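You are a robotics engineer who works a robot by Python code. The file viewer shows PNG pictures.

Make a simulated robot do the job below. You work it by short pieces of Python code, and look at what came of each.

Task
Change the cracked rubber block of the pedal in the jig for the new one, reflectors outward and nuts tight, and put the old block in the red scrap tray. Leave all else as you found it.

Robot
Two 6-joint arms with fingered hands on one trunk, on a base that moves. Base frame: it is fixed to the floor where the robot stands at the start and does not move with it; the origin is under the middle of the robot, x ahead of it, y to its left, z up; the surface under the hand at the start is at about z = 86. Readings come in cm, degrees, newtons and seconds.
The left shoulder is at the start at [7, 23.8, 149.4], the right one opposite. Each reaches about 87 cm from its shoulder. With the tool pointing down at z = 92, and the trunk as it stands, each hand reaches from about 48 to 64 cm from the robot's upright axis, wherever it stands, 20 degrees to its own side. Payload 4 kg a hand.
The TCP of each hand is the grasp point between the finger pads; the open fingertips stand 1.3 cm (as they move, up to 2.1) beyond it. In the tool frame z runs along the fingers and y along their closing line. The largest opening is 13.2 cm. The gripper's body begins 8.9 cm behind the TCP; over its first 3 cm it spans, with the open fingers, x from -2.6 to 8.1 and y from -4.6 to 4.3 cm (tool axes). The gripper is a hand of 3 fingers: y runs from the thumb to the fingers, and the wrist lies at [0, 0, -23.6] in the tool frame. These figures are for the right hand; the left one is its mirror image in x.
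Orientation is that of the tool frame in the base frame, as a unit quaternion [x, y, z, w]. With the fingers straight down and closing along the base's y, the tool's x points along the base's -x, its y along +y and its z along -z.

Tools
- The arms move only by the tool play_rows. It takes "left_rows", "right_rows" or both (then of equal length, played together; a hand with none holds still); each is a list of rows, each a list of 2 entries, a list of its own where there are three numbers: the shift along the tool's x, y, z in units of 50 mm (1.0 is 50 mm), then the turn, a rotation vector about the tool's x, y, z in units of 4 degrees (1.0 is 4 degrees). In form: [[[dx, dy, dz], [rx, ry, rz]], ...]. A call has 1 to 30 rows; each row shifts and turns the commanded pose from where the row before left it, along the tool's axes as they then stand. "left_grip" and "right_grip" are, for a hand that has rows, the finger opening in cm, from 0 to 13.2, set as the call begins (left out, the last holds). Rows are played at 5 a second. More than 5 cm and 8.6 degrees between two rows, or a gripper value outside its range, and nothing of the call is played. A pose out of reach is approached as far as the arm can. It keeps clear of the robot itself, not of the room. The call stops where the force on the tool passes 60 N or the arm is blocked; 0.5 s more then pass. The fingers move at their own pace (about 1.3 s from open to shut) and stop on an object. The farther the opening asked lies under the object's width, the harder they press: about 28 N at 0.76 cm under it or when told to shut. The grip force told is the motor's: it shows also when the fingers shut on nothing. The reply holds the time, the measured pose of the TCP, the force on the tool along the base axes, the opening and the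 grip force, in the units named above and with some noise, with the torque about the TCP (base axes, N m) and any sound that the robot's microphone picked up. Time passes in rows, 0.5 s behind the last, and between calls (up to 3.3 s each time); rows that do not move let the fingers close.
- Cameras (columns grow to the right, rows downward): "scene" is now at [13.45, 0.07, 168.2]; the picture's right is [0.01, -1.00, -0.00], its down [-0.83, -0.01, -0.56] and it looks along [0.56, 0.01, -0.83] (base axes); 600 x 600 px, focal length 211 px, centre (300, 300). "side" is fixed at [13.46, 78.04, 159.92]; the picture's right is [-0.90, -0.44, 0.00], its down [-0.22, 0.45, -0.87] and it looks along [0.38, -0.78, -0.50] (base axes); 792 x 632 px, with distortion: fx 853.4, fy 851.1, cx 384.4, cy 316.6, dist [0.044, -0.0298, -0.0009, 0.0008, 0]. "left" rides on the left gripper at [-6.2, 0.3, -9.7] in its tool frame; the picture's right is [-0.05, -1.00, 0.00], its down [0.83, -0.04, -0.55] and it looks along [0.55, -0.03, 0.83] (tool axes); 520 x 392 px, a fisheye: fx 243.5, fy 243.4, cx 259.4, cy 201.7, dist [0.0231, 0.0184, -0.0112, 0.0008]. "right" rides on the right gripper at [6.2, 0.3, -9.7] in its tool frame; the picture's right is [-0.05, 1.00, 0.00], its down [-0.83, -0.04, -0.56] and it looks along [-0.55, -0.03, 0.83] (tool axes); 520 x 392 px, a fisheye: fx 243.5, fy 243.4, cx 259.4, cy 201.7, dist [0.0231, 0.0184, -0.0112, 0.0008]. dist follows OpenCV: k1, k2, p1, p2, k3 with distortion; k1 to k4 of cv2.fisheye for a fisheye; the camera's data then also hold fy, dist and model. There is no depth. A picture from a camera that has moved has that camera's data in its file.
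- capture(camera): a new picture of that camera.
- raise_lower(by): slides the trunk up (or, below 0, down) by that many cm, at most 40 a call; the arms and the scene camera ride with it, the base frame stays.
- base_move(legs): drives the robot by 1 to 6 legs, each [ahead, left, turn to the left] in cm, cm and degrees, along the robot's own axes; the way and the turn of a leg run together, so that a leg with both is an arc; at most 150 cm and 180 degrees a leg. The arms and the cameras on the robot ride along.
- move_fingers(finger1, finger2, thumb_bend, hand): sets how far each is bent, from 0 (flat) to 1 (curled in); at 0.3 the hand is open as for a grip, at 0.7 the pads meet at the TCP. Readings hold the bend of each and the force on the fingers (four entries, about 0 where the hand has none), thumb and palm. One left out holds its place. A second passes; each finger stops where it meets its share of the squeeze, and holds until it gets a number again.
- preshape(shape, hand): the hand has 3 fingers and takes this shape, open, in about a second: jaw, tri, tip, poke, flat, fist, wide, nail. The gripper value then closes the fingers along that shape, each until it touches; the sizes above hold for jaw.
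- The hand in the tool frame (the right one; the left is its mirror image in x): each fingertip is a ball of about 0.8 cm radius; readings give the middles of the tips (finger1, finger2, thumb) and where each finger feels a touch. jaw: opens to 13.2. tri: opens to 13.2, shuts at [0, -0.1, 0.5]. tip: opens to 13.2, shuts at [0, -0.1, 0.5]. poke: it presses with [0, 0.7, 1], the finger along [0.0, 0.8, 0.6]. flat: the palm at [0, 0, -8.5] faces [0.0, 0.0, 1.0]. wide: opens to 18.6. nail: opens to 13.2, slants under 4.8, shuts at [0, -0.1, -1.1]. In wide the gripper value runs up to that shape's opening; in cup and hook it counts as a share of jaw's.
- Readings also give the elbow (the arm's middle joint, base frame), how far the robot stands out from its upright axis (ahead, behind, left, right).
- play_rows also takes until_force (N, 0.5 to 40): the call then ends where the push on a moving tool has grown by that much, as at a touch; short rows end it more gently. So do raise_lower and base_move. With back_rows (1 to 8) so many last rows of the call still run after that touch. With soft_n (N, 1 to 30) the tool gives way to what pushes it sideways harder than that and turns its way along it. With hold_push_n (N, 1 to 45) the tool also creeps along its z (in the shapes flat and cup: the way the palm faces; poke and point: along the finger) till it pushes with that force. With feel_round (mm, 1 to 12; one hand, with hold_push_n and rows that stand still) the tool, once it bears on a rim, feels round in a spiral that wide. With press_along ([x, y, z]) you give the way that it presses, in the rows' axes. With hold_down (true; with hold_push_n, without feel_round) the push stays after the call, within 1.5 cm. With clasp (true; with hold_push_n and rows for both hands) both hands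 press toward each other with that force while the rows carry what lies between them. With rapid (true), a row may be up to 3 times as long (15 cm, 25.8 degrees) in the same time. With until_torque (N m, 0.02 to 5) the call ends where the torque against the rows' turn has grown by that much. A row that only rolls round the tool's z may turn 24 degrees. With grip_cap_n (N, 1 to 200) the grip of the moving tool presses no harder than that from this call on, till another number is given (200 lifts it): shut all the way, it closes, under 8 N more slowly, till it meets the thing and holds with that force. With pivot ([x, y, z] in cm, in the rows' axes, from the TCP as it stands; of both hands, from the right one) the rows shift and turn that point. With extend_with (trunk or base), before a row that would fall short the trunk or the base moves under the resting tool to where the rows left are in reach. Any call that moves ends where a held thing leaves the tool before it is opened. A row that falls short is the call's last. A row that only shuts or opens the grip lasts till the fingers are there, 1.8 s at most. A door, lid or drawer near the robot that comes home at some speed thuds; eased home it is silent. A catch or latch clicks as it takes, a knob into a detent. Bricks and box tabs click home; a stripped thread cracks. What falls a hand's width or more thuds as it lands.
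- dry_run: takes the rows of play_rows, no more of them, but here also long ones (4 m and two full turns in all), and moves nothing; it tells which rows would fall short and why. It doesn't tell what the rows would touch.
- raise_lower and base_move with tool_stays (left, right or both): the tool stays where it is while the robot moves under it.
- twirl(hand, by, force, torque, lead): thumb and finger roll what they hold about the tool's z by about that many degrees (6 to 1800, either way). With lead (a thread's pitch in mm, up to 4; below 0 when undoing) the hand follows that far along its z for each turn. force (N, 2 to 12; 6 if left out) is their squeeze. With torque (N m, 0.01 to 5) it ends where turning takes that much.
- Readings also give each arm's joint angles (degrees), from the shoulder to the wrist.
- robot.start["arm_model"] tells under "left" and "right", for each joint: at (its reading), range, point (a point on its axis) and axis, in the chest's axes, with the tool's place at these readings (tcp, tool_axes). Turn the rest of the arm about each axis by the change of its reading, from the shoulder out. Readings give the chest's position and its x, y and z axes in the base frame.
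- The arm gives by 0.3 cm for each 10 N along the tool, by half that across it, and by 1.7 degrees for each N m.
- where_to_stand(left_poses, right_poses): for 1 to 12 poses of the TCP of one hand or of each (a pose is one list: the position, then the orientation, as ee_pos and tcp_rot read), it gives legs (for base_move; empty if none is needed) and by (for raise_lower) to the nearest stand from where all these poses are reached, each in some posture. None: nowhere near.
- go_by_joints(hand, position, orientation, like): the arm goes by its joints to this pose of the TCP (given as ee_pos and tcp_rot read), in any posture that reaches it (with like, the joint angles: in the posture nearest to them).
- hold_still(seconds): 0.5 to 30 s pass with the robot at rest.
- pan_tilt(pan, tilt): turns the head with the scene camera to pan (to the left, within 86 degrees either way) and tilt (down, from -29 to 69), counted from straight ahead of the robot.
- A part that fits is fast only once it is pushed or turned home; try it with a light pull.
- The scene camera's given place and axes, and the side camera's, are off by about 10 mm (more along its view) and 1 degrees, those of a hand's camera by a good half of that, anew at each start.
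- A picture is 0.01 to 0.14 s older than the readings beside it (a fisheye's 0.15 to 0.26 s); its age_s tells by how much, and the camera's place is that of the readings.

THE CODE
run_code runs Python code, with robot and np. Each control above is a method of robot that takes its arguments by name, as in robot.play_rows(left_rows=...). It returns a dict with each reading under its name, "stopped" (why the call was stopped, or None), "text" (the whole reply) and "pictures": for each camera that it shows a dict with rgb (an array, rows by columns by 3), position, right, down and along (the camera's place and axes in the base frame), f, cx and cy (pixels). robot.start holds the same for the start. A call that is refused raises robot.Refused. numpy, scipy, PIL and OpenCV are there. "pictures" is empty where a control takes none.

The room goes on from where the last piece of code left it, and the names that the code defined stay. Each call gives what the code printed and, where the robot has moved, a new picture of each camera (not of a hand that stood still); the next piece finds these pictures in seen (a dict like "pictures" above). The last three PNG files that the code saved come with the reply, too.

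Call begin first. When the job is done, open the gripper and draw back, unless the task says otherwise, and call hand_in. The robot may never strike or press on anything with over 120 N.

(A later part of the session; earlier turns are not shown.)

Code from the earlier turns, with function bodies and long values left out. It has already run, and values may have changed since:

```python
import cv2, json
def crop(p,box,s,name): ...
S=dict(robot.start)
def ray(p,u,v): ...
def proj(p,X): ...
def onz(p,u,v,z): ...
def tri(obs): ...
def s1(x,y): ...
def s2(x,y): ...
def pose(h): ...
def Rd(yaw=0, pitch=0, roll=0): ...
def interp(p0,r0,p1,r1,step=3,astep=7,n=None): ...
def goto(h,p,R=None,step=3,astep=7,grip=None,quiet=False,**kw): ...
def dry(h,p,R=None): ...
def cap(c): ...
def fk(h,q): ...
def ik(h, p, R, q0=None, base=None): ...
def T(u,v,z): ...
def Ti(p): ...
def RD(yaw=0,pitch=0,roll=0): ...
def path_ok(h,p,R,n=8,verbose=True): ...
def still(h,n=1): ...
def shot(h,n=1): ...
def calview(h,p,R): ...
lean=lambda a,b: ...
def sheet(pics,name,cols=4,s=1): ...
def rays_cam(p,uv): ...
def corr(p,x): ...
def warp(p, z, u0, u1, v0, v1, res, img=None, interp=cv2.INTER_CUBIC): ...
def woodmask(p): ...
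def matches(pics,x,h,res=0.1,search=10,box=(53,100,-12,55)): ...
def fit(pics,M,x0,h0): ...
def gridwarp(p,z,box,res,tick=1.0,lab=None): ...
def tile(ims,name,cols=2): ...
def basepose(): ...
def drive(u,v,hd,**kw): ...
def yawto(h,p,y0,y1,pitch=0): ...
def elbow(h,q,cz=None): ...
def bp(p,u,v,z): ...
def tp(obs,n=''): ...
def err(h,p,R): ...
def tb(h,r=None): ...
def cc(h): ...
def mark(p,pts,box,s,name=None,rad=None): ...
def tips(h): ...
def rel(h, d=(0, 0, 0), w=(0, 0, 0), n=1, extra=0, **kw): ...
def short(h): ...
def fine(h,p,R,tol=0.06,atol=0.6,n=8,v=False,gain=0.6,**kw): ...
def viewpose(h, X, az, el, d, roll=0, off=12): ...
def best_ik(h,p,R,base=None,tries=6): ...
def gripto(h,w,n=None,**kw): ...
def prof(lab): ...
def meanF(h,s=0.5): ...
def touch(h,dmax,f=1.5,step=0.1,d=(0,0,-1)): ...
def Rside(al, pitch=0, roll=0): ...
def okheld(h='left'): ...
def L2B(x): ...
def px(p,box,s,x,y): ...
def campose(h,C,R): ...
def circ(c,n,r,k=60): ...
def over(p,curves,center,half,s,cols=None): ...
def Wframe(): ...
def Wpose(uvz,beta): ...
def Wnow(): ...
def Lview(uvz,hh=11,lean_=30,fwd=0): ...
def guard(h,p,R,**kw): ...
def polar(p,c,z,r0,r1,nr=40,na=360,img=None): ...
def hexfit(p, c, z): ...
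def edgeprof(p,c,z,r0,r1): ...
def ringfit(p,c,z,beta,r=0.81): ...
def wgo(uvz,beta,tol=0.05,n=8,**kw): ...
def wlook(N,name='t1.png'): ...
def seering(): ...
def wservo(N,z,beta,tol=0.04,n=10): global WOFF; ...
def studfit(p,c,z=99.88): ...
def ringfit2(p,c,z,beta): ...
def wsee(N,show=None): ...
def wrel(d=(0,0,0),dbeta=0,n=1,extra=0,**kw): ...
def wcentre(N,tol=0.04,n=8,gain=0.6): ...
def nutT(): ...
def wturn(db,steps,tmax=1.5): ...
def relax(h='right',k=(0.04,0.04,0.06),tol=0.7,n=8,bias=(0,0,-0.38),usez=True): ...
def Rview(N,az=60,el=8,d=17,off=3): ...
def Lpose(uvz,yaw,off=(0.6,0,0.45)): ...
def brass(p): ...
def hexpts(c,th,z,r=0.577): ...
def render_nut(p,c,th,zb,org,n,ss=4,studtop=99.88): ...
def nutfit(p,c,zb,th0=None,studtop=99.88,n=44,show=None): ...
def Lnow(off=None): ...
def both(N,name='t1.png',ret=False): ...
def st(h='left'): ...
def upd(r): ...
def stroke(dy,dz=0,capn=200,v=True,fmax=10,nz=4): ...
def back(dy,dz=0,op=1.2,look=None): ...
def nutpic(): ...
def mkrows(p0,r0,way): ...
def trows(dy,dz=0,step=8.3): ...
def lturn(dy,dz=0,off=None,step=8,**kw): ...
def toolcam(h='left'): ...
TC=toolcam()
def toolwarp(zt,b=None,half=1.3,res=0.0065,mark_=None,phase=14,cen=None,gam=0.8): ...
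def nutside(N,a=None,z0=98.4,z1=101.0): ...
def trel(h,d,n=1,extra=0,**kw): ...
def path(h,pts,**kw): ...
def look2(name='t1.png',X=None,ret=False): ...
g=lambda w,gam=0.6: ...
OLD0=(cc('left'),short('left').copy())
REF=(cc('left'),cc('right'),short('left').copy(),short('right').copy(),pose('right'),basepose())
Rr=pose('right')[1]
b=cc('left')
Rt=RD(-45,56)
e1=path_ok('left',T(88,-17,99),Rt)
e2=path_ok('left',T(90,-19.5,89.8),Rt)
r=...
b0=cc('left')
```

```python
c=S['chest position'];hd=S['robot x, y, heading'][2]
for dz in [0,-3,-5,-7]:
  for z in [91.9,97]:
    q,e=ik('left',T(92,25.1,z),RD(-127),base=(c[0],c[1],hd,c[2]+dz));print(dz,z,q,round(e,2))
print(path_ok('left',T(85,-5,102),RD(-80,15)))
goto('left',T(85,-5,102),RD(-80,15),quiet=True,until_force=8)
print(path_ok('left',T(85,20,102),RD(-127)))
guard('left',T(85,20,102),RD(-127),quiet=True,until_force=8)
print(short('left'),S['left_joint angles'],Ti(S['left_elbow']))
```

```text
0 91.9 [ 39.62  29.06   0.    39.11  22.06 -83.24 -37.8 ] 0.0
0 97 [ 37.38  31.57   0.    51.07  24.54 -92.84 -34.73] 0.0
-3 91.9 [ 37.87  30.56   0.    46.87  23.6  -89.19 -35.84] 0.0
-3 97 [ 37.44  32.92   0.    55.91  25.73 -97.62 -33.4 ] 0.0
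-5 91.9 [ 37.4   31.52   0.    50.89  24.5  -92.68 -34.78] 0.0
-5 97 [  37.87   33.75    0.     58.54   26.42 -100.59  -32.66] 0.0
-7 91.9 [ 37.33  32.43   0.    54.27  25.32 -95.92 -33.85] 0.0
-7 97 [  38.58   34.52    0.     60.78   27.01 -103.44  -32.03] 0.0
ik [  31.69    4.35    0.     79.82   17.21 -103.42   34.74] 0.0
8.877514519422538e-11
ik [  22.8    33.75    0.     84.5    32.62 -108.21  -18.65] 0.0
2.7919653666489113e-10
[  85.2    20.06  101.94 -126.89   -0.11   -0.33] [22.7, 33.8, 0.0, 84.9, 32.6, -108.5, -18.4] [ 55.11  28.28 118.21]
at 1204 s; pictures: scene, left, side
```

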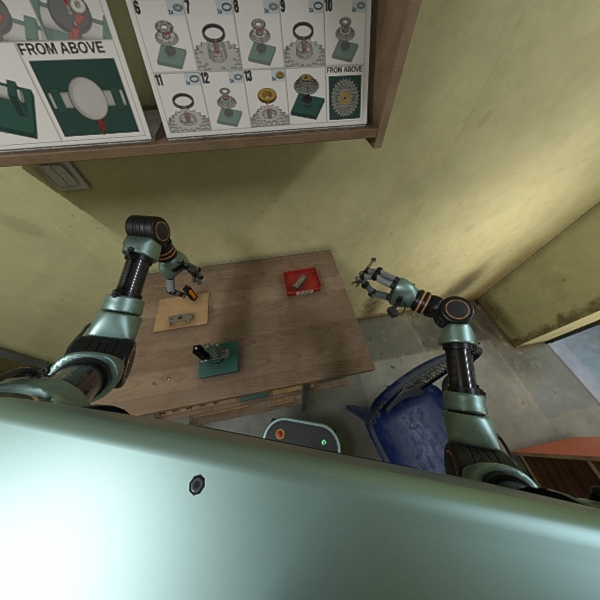

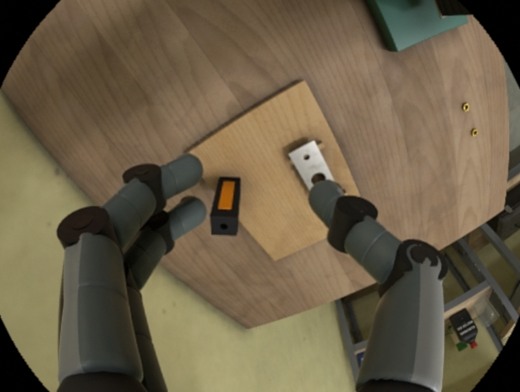

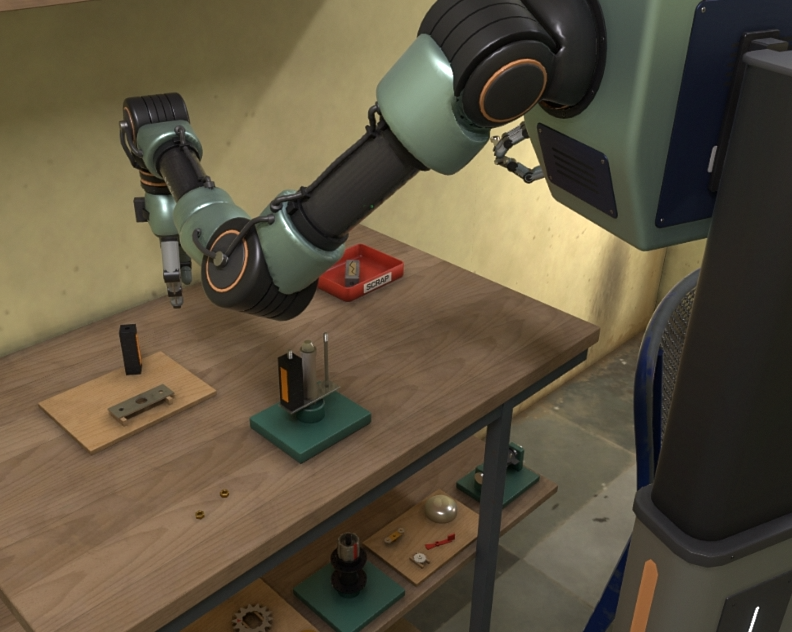

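```python
guard('left',T(88,22.5,97.5),RD(-127),quiet=True)
guard('left',T(92.0,25.1,97.0),RD(-127),quiet=True,step=1.5)
upd(robot.hold_still(seconds=.5));print(short('left'))
b=cc('left')
def tw(b,zt,half=2.5,cen=(0,0),gam=0.5):
    res=half*2/600
    xs=np.arange(cen[0]-half,cen[0]+half,res)[:600];ys=np.arange(cen[1]+half,cen[1]-half,-res)[:600]
    X=np.stack([np.repeat(xs,len(ys)),np.tile(ys,len(xs)),np.full(len(xs)*len(ys),zt)],1)
    uv=proj(TC,X).reshape(len(xs),len(ys),2).astype(np.float32)
    w=g(cv2.remap(np.asarray(b['rgb']).astype(np.uint8),uv[...,0],uv[...,1],cv2.INTER_CUBIC),gam)
    for k in np.arange(np.ceil((cen[0]-half)*2)/2,cen[0]+half,.5):
        for l in np.arange(np.ceil((cen[1]-half)*2)/2,cen[1]+half,.5):
            cv2.circle(w,(int((cen[1]+half-l)/res),int((k-cen[0]+half)/res)),3 if (k==0 and l==0) else 1,(0,255,255),-1)
    return w
tile([tw(b,short('left')[2]-93.95),tw(OLD0[0],OLD0[1][2]-98.63),g(gridwarp(b,93.95,(89,95,22,28),0.01))],'t1.png',3)
```

```text
[  92.2    25.11   96.81 -127.47   -0.25   -0.04]
at 1210 s; pictures: scene, left, side, t1.png
```

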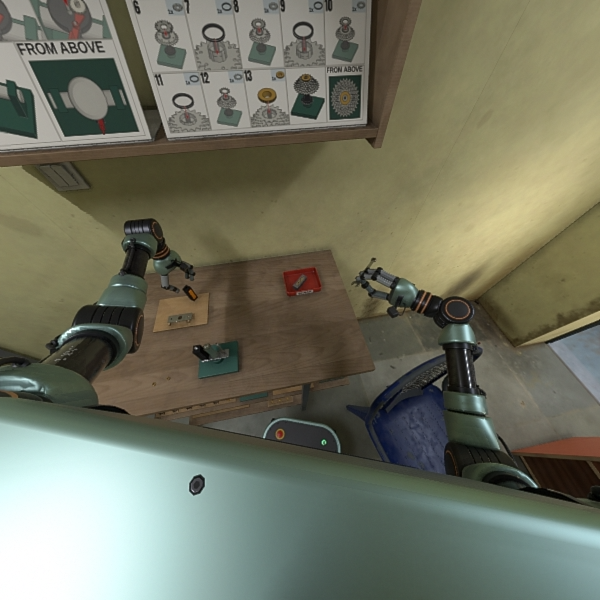

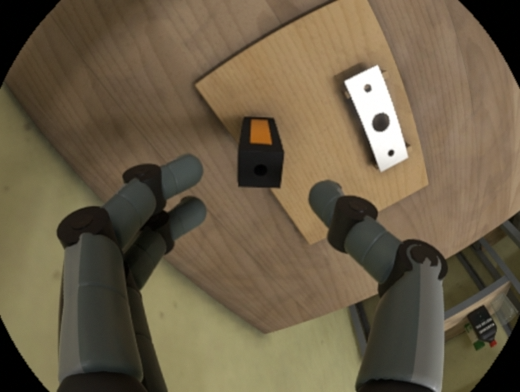

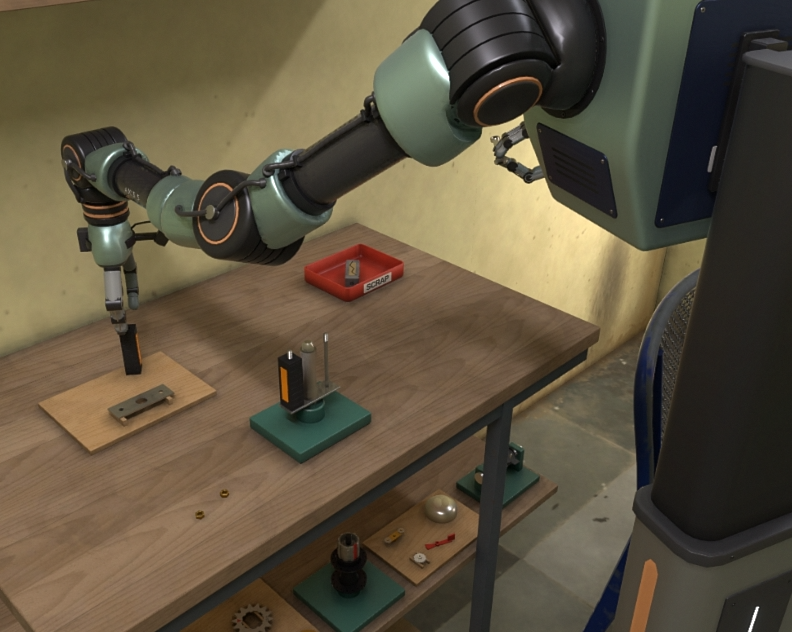

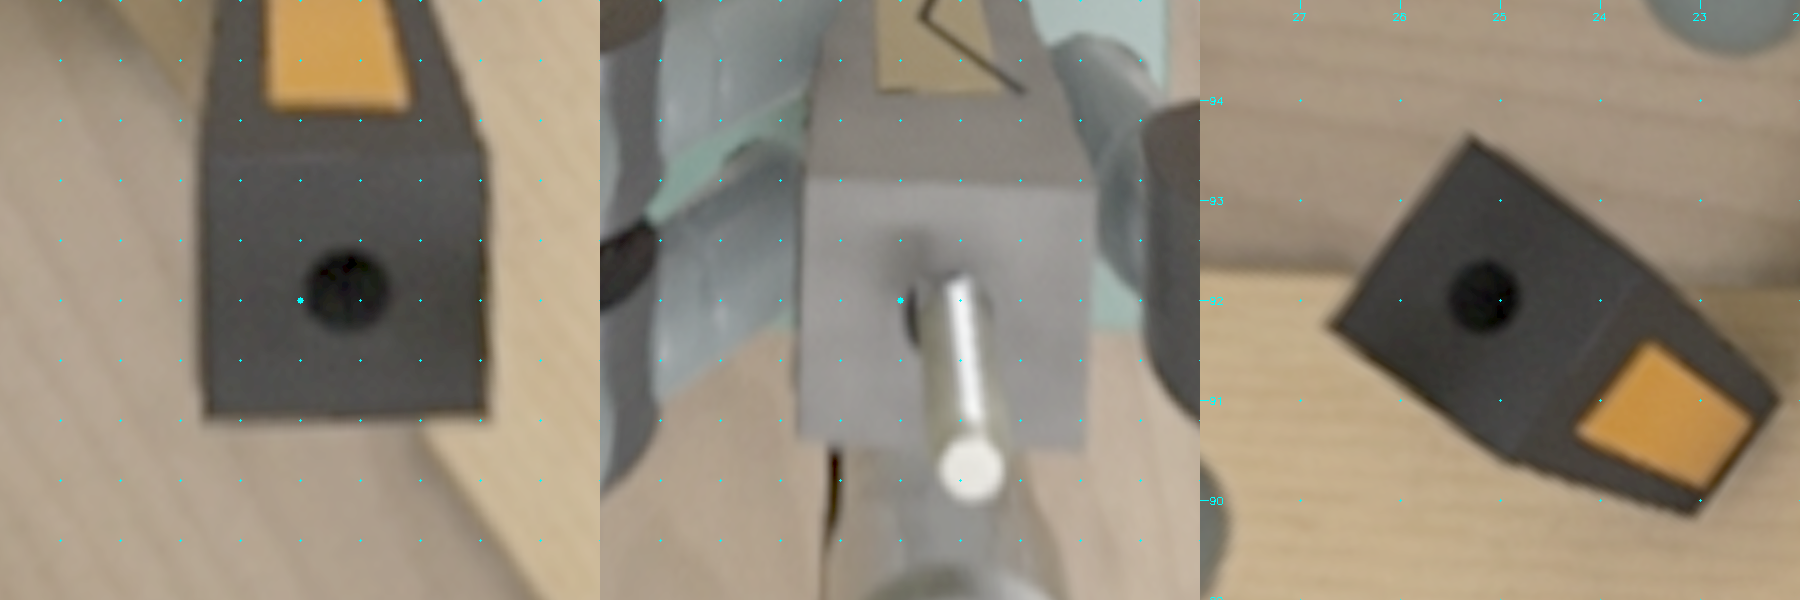

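```python
p,R=pose('left');d=Ti(R.apply([-0.18,0,0]))
r=rel('left',[d[0],d[1],-4.8],w=[0,0,2.0],n=6,until_force=3);print(r['stopped'])
gripto('left',3.4,4);print(short('left'))
b=cc('left')
tile([tw(b,short('left')[2]-93.95),tw(OLD0[0],OLD0[1][2]-98.63)],'t1.png',2)
```

```text
None
[  92.14   24.89   92.15 -125.3     0.07   -0.15]
at 1215 s; pictures: scene, left, side, t1.png
```

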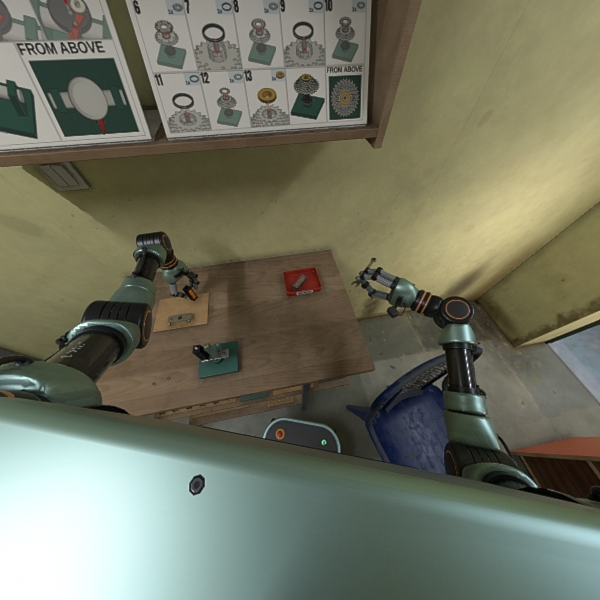

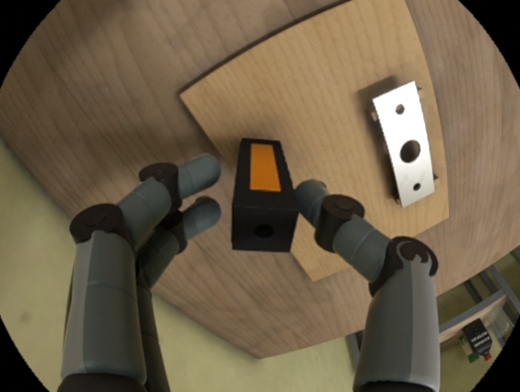

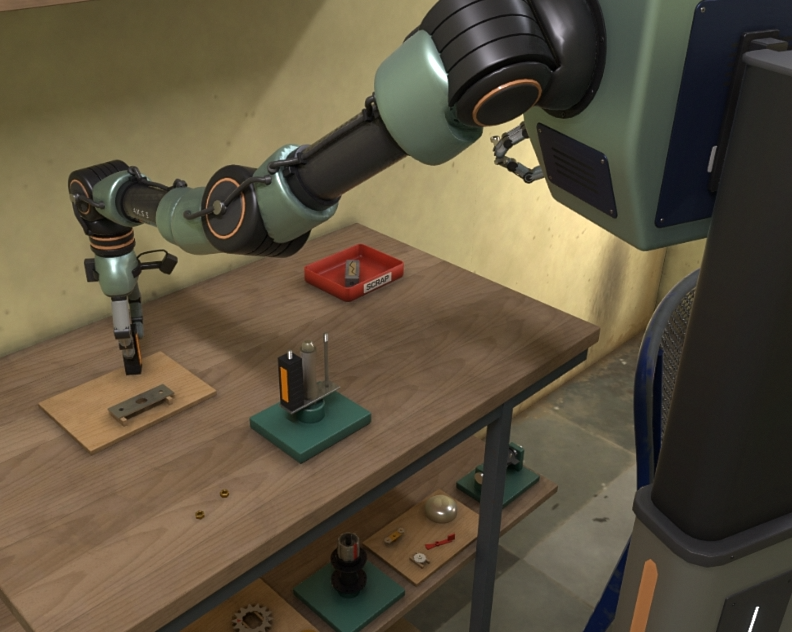

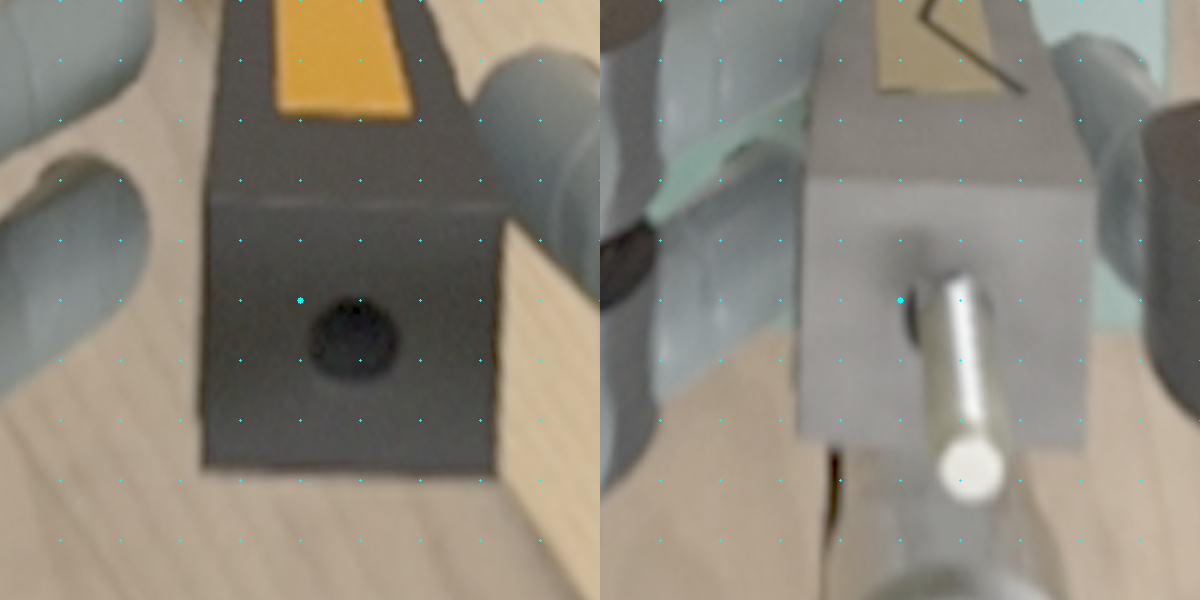

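```python
trel('left',[0.05,-0.15,0.05])
gripto('left',2.8,3)
gripto('left',0,8,grip_cap_n=12)
st();print(S['left_fingertips'],short('left'),meanF('left'))
b0=cc('left')
r=rel('left',[0,0,3],n=5,until_force=4);st();upd(robot.hold_still(seconds=.5))
b=cc('left')
tile([mark(x,[],(200,120,330,270),4) for x in (b0,b,REF[0])],'t1.png',3)
```

```text
yaw -125.3 z 92.17 w 2.18 g 7.9 ff [3.5 3.3 6.9] F [ 0.25 -0.13  0.6 ] Tz 0.02 touch [[-1.14, 1.11, 0.46], [0.83, 1.19, 0.46], [0.05, -1.22, 0.41]]
[[-1.21, 1.69, 0.59], [1.26, 1.79, 0.45], [0.01, -1.91, 0.41]] [  91.96   25.     92.17 -125.3     0.07   -0.15] [0.2  0.05 0.08]
   yaw -125.3 z 95.08 w 2.18 g 8.5 ff [3.3 3.4 6.6] F [-0.48 -0.15 -0.4 ] Tz 0.0 touch [[-1.03, 1.09, 0.52], [0.87, 1.15, 0.48], [0.01, -1.15, 0.32]]
at 1222 s; pictures: scene, left, side, t1.png
```

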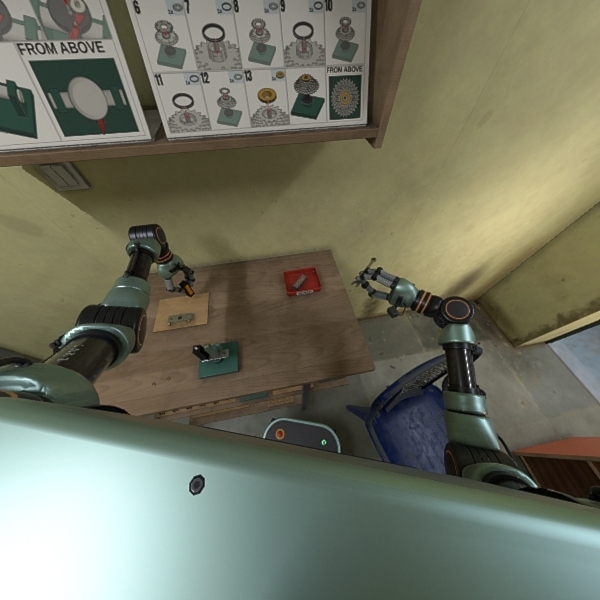

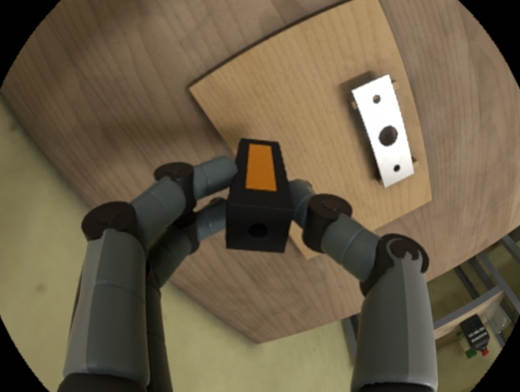

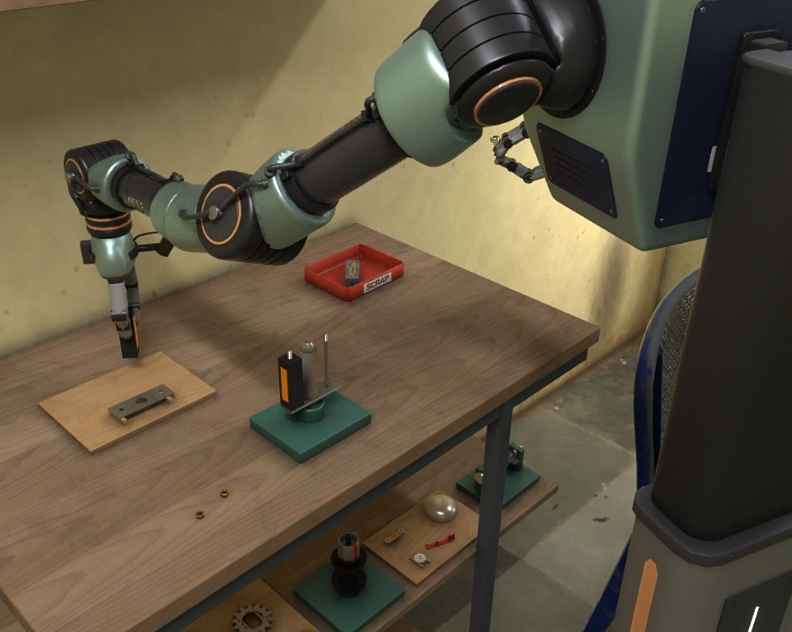

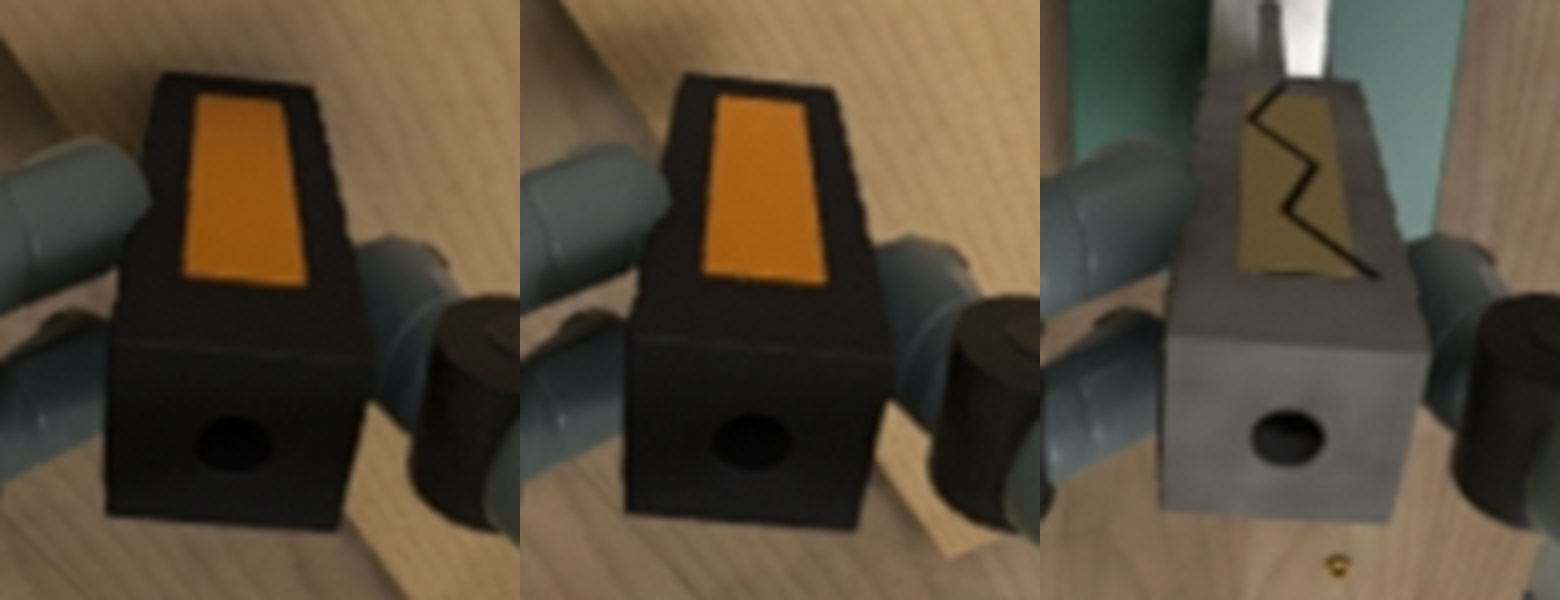

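```python
gripto('left',0,4,grip_cap_n=15);st()
guard('left',T(86,12,102.5),RD(-113),quiet=True)
r=upd(robot.base_move(legs=[[0,0,21.5]]));print(r['stopped'],basepose())
r=upd(robot.raise_lower(by=4));print(r['stopped'])
drive(4.42,-5.91,0)
print(short('left'),short('right'));st()
guard('right',T(62,-8,102),REF[4][1],quiet=True);guard('right',*REF[4],quiet=True)
guard('left',T(63.6,11.94,106.8),RD(-91.7),quiet=True)
upd(robot.hold_still(seconds=.5));print(short('left'),short('right'));st()
look2(X=T(63.4,12,100))
```

```text
yaw -125.3 z 95.05 w 2.17 g 10.6 ff [4.8 4.1 8.9] F [-0.35 -0.21  0.6 ] Tz -0.02 touch [[-1.12, 1.11, 0.38], [0.89, 1.33, 0.51], [0.01, -1.2, 0.42]]
None (np.float64(21.360056105519423), np.float64(-2.964456639767633), -0.10000000000000142)
None
base [ 4.46 -5.87  0.  ] None chest [2.84, -7.08, 145.31]
[ 59.    31.89 106.71 -91.64  -0.35   0.11] [ 59.78 -16.8  116.26 -26.96  -0.31  82.1 ]
   yaw -91.6 z 106.71 w 2.1 g 10.1 ff [3.9 4.6 8.6] F [ 0.1   0.03 -0.2 ] Tz 0.0 touch [[-1.17, 1.11, 0.51], [0.91, 1.34, 0.56], [0.04, -1.18, 0.39]]
[ 63.55  11.87 106.9  -91.64  -0.32  -0.05] [ 63.5   -0.45 100.05 -26.92  -0.87  82.39]
   yaw -91.6 z 106.9 w 2.07 g 10.6 ff [4.2 4.4 8.5] F [ 0.82  0.04 -0.7 ] Tz -0.02 touch [[-1.12, 1.1, 0.43], [0.89, 1.24, 0.52], [-0.02, -1.15, 0.4]]
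at 1255 s; pictures: scene, right, left, side, t1.png
```

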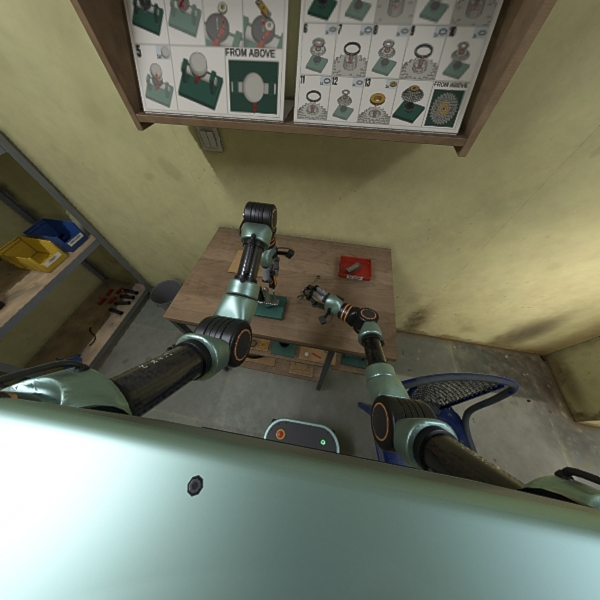

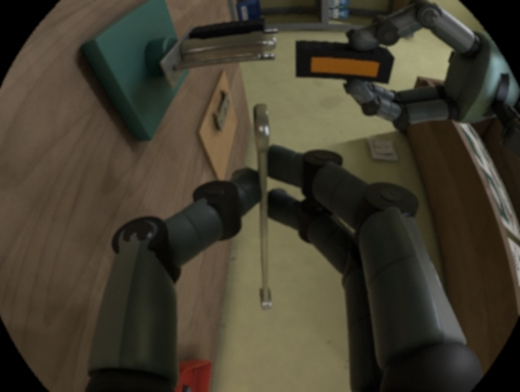

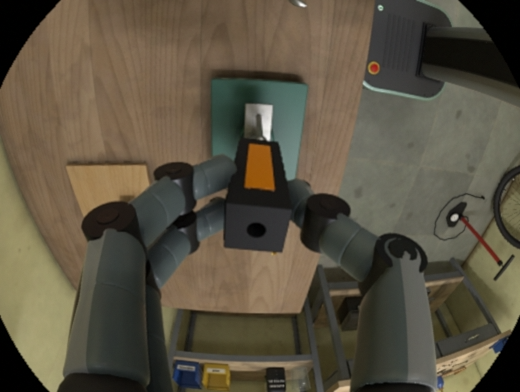

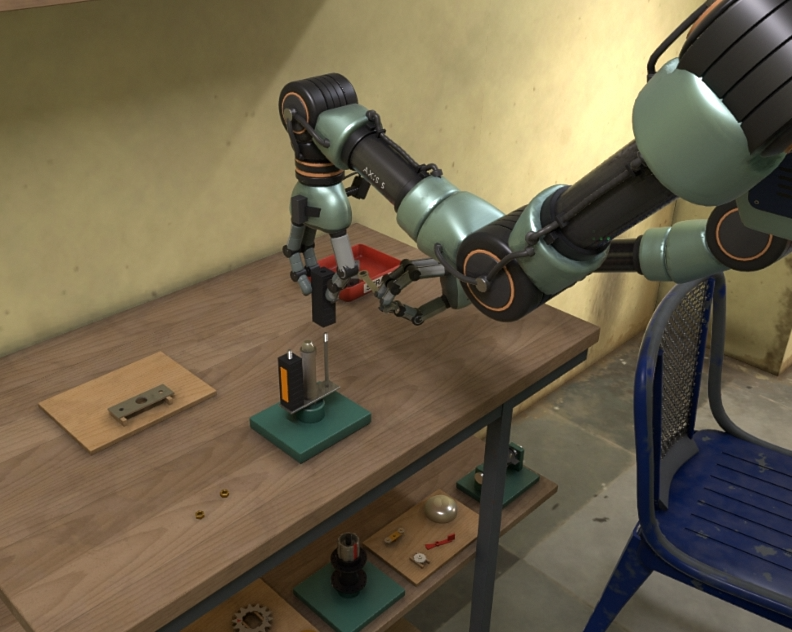

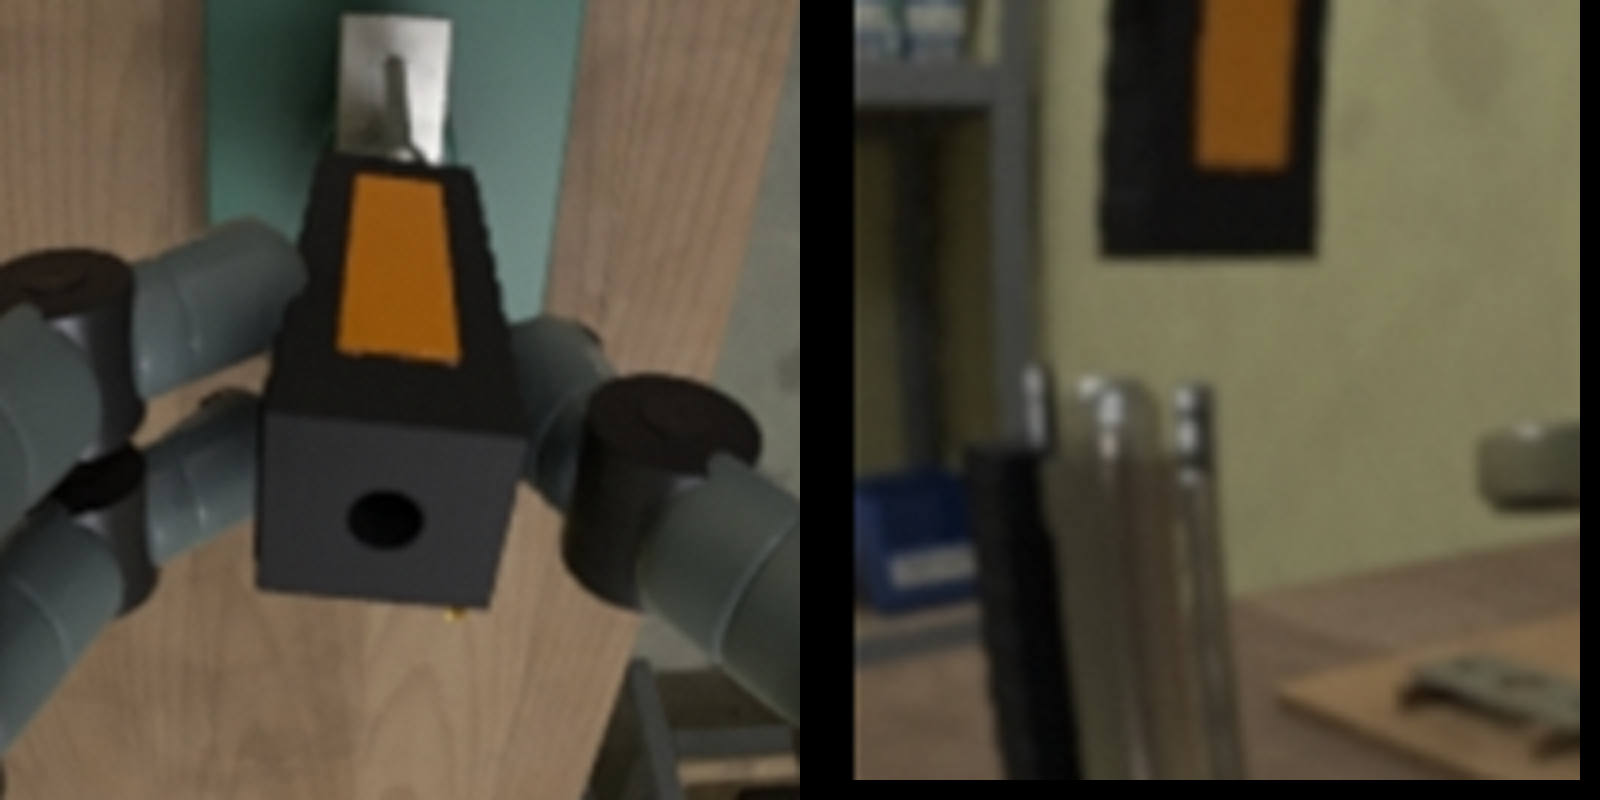

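```python
rel('left',[-0.2,0.03,-1.4],w=[0,-1.0,1.5],n=4,until_force=2)
upd(robot.hold_still(seconds=.5));print(short('left'))
def cmpref(name='t1.png'):
    a=cc('right');b=cc('left')
    ims=[mark(b,[],(225,100,295,170),7),mark(REF[0],[],(225,100,295,170),7),
     np.ascontiguousarray(np.rot90(over(a,[],T(63.4,12,100),35,7))),np.ascontiguousarray(np.rot90(over(REF[1],[],T(63.4,12,100),35,7)))]
    tile([g(i,.7) for i in ims],name,2)
cmpref()
```

```text
[ 63.42  11.93 105.51 -90.24  -0.1    1.21]
at 1257 s; pictures: scene, left, side, t1.png
```

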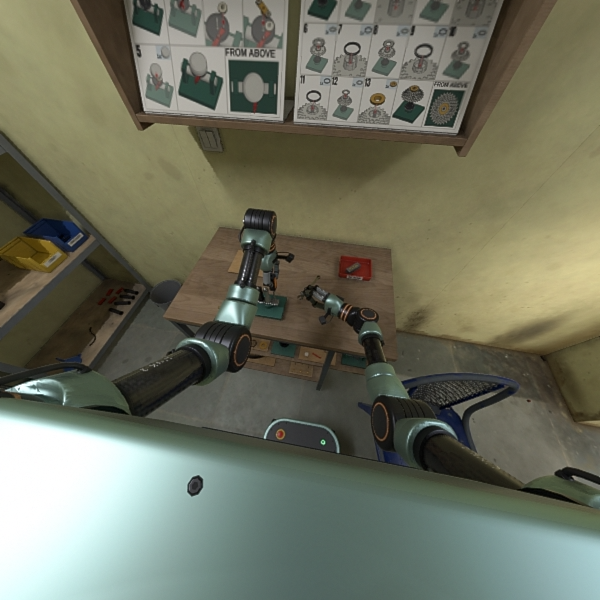

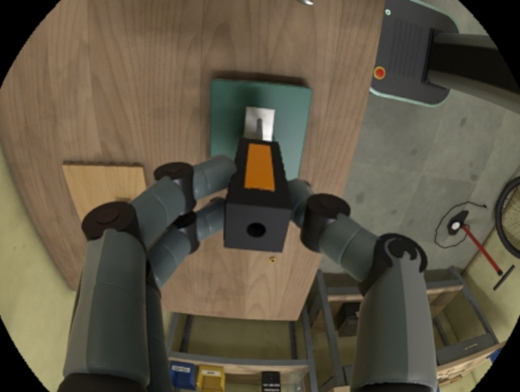

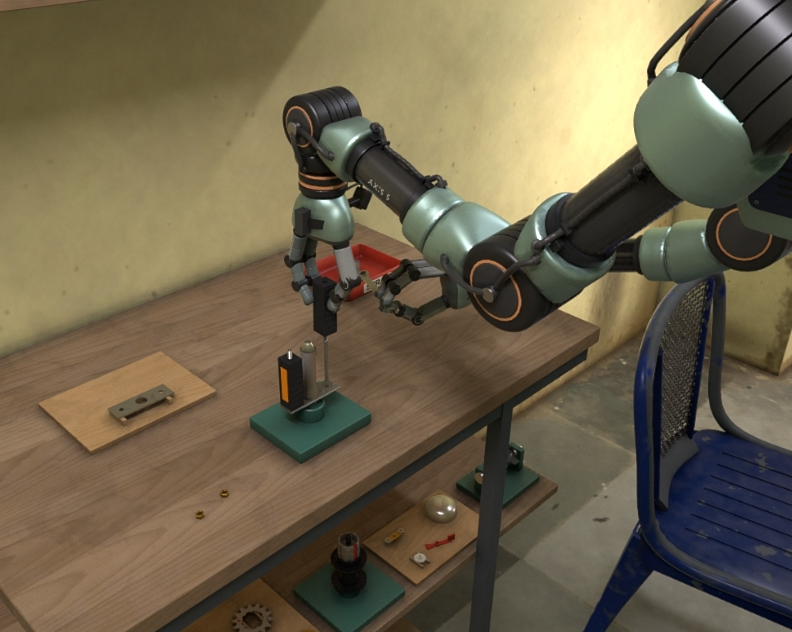

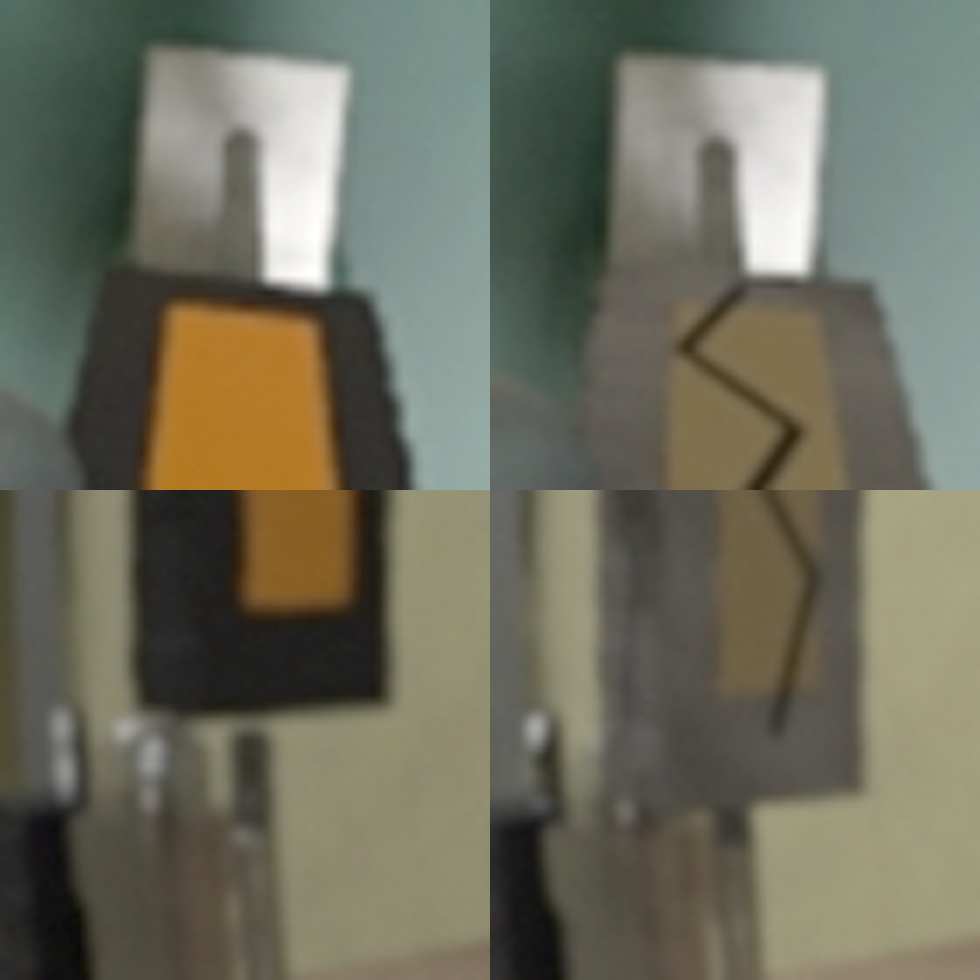

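```python
rel('left',[-0.13,0.01,0],n=1)
upd(robot.hold_still(seconds=.5));print(short('left'))
cmpref('t2.png')
r=rel('left',[0,0,-1.2],n=10,until_force=1.5);print(r['stopped']);print(short('left'),meanF('left'));st()
cmpref()
```

```text
[ 63.25  11.85 105.4  -90.24  -0.1    1.21]
None
[ 63.2   11.89 104.13 -90.24  -0.1    1.21] [ 0.5   0.27 -0.36]
   yaw -90.2 z 104.14 w 2.07 g 10.5 ff [4.1 4.6 8.5] F [-0.28  0.23  0.  ] Tz 0.04 touch [[-1.18, 1.28, 0.51], [0.87, 1.28, 0.55], [0.02, -1.15, 0.39]]
at 1261 s; pictures: scene, left, side, t2.png, t1.png
```

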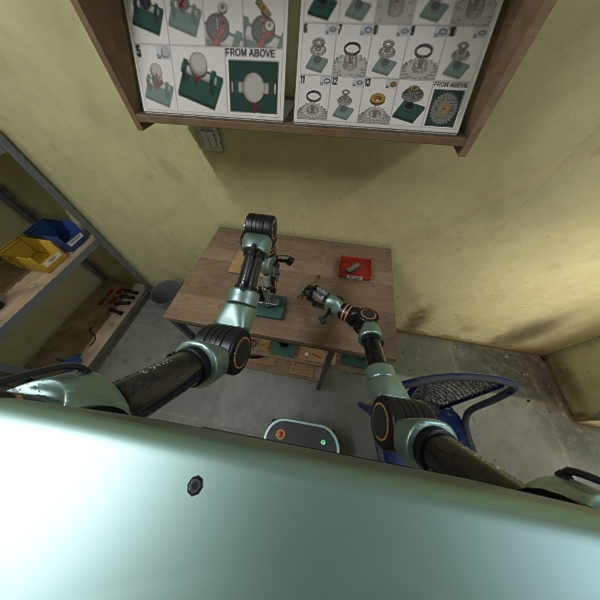

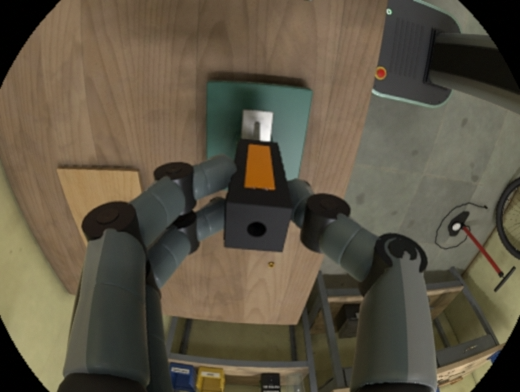

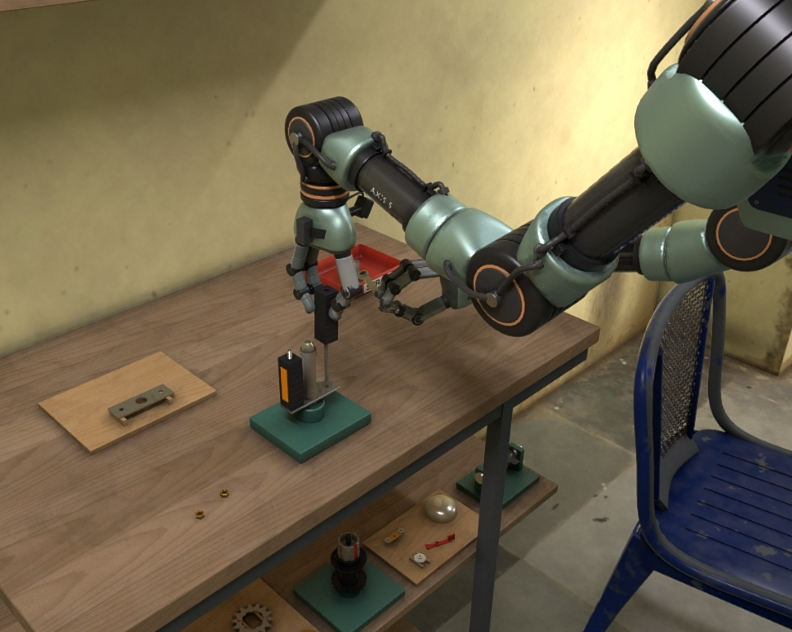

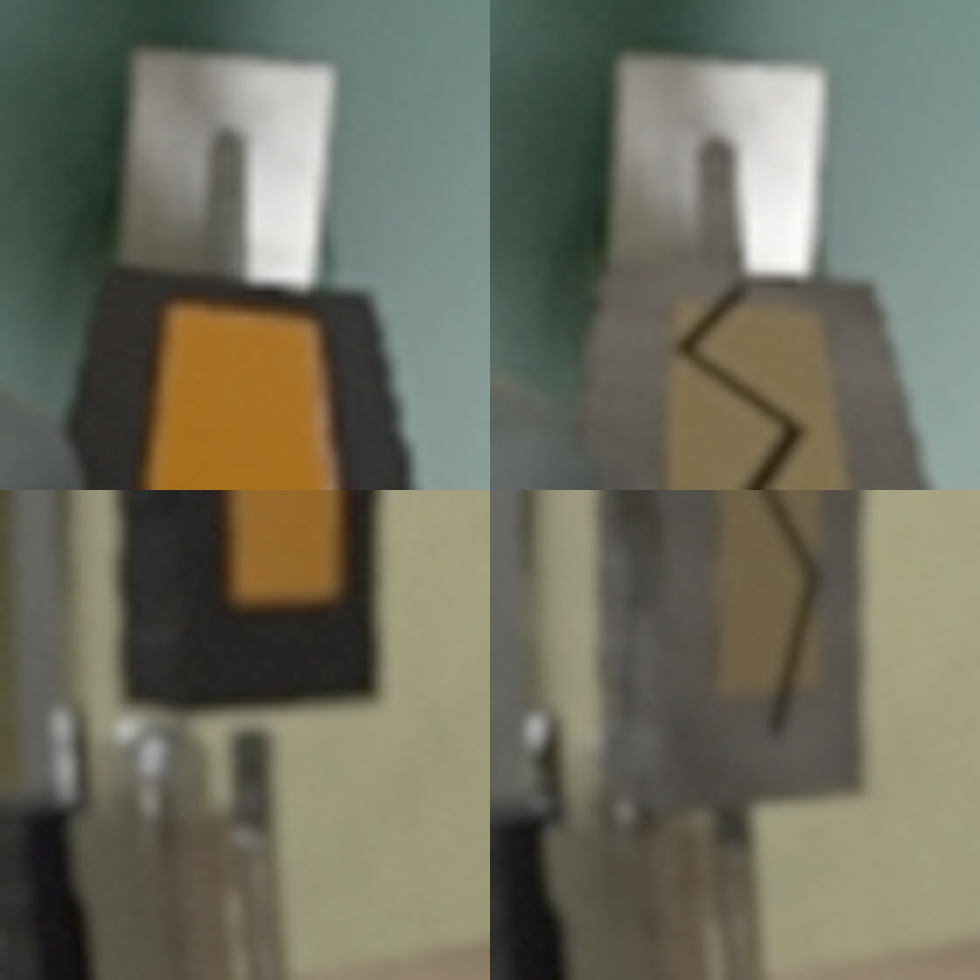

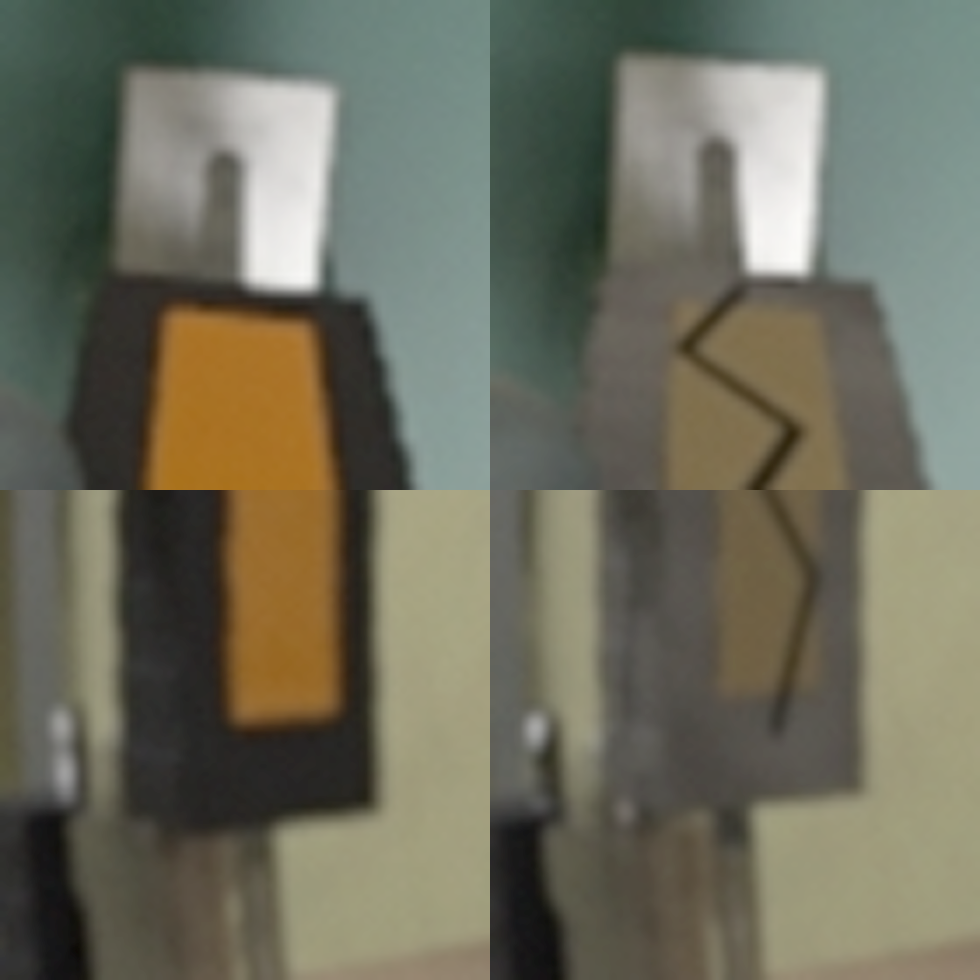

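```python
F=meanF('left')
for i in range(8):
    z=short('left')[2]
    dz=min(1.5,z-97.0)
    if dz<0.1:break
    c=np.clip(F[:2]*0.08,-.1,.1) if np.linalg.norm(F[:2])>0.35 else np.zeros(2)
    r=rel('left',[c[0],c[1],-dz],n=max(2,int(dz/0.3)),until_force=2.5)
    F=meanF('left');print(short('left'),F,r['stopped'])
    if r['stopped'] and F[2]>1.5:break
touch('left',1.2,1.5,0.1);st()
look2(X=T(63.4,12,96))
```

```text
[ 63.39  11.86 102.64 -90.24  -0.1    1.21] [ 0.1   0.35 -0.42] None
[ 63.27  11.84 101.14 -90.24  -0.1    1.21] [0.37 0.93 0.35] None
[ 63.32  12.04  99.55 -90.24  -0.1    1.21] [-0.14  0.03 -0.76] None
[ 63.35  12.05  98.06 -90.24  -0.1    1.21] [-0.04  0.49 -0.51] None
[ 63.26  11.95  97.22 -90.24  -0.1    1.21] [-0.12  0.21 -0.41] None
[ 63.31  12.    96.94 -90.24  -0.1    1.21] [ 0.05  0.4  -0.46] None
touch [63.42 12.17 96.58] F [-0.06  0.26  0.35] stopped in row 7 (left hand): the force on the tool changed by as much as was asked; the commanded pose now lies on the row's line, as far along as the tool got
   yaw -90.2 z 96.58 w 2.02 g 10.8 ff [5.3 4.4 9.3] F [0.06 1.17 0.9 ] Tz 0.0 touch [[-1.11, 1.11, 0.48], [0.9, 1.32, 0.48], [-0.15, -1.17, 0.42]]
at 1274 s; pictures: scene, left, side, t1.png
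```

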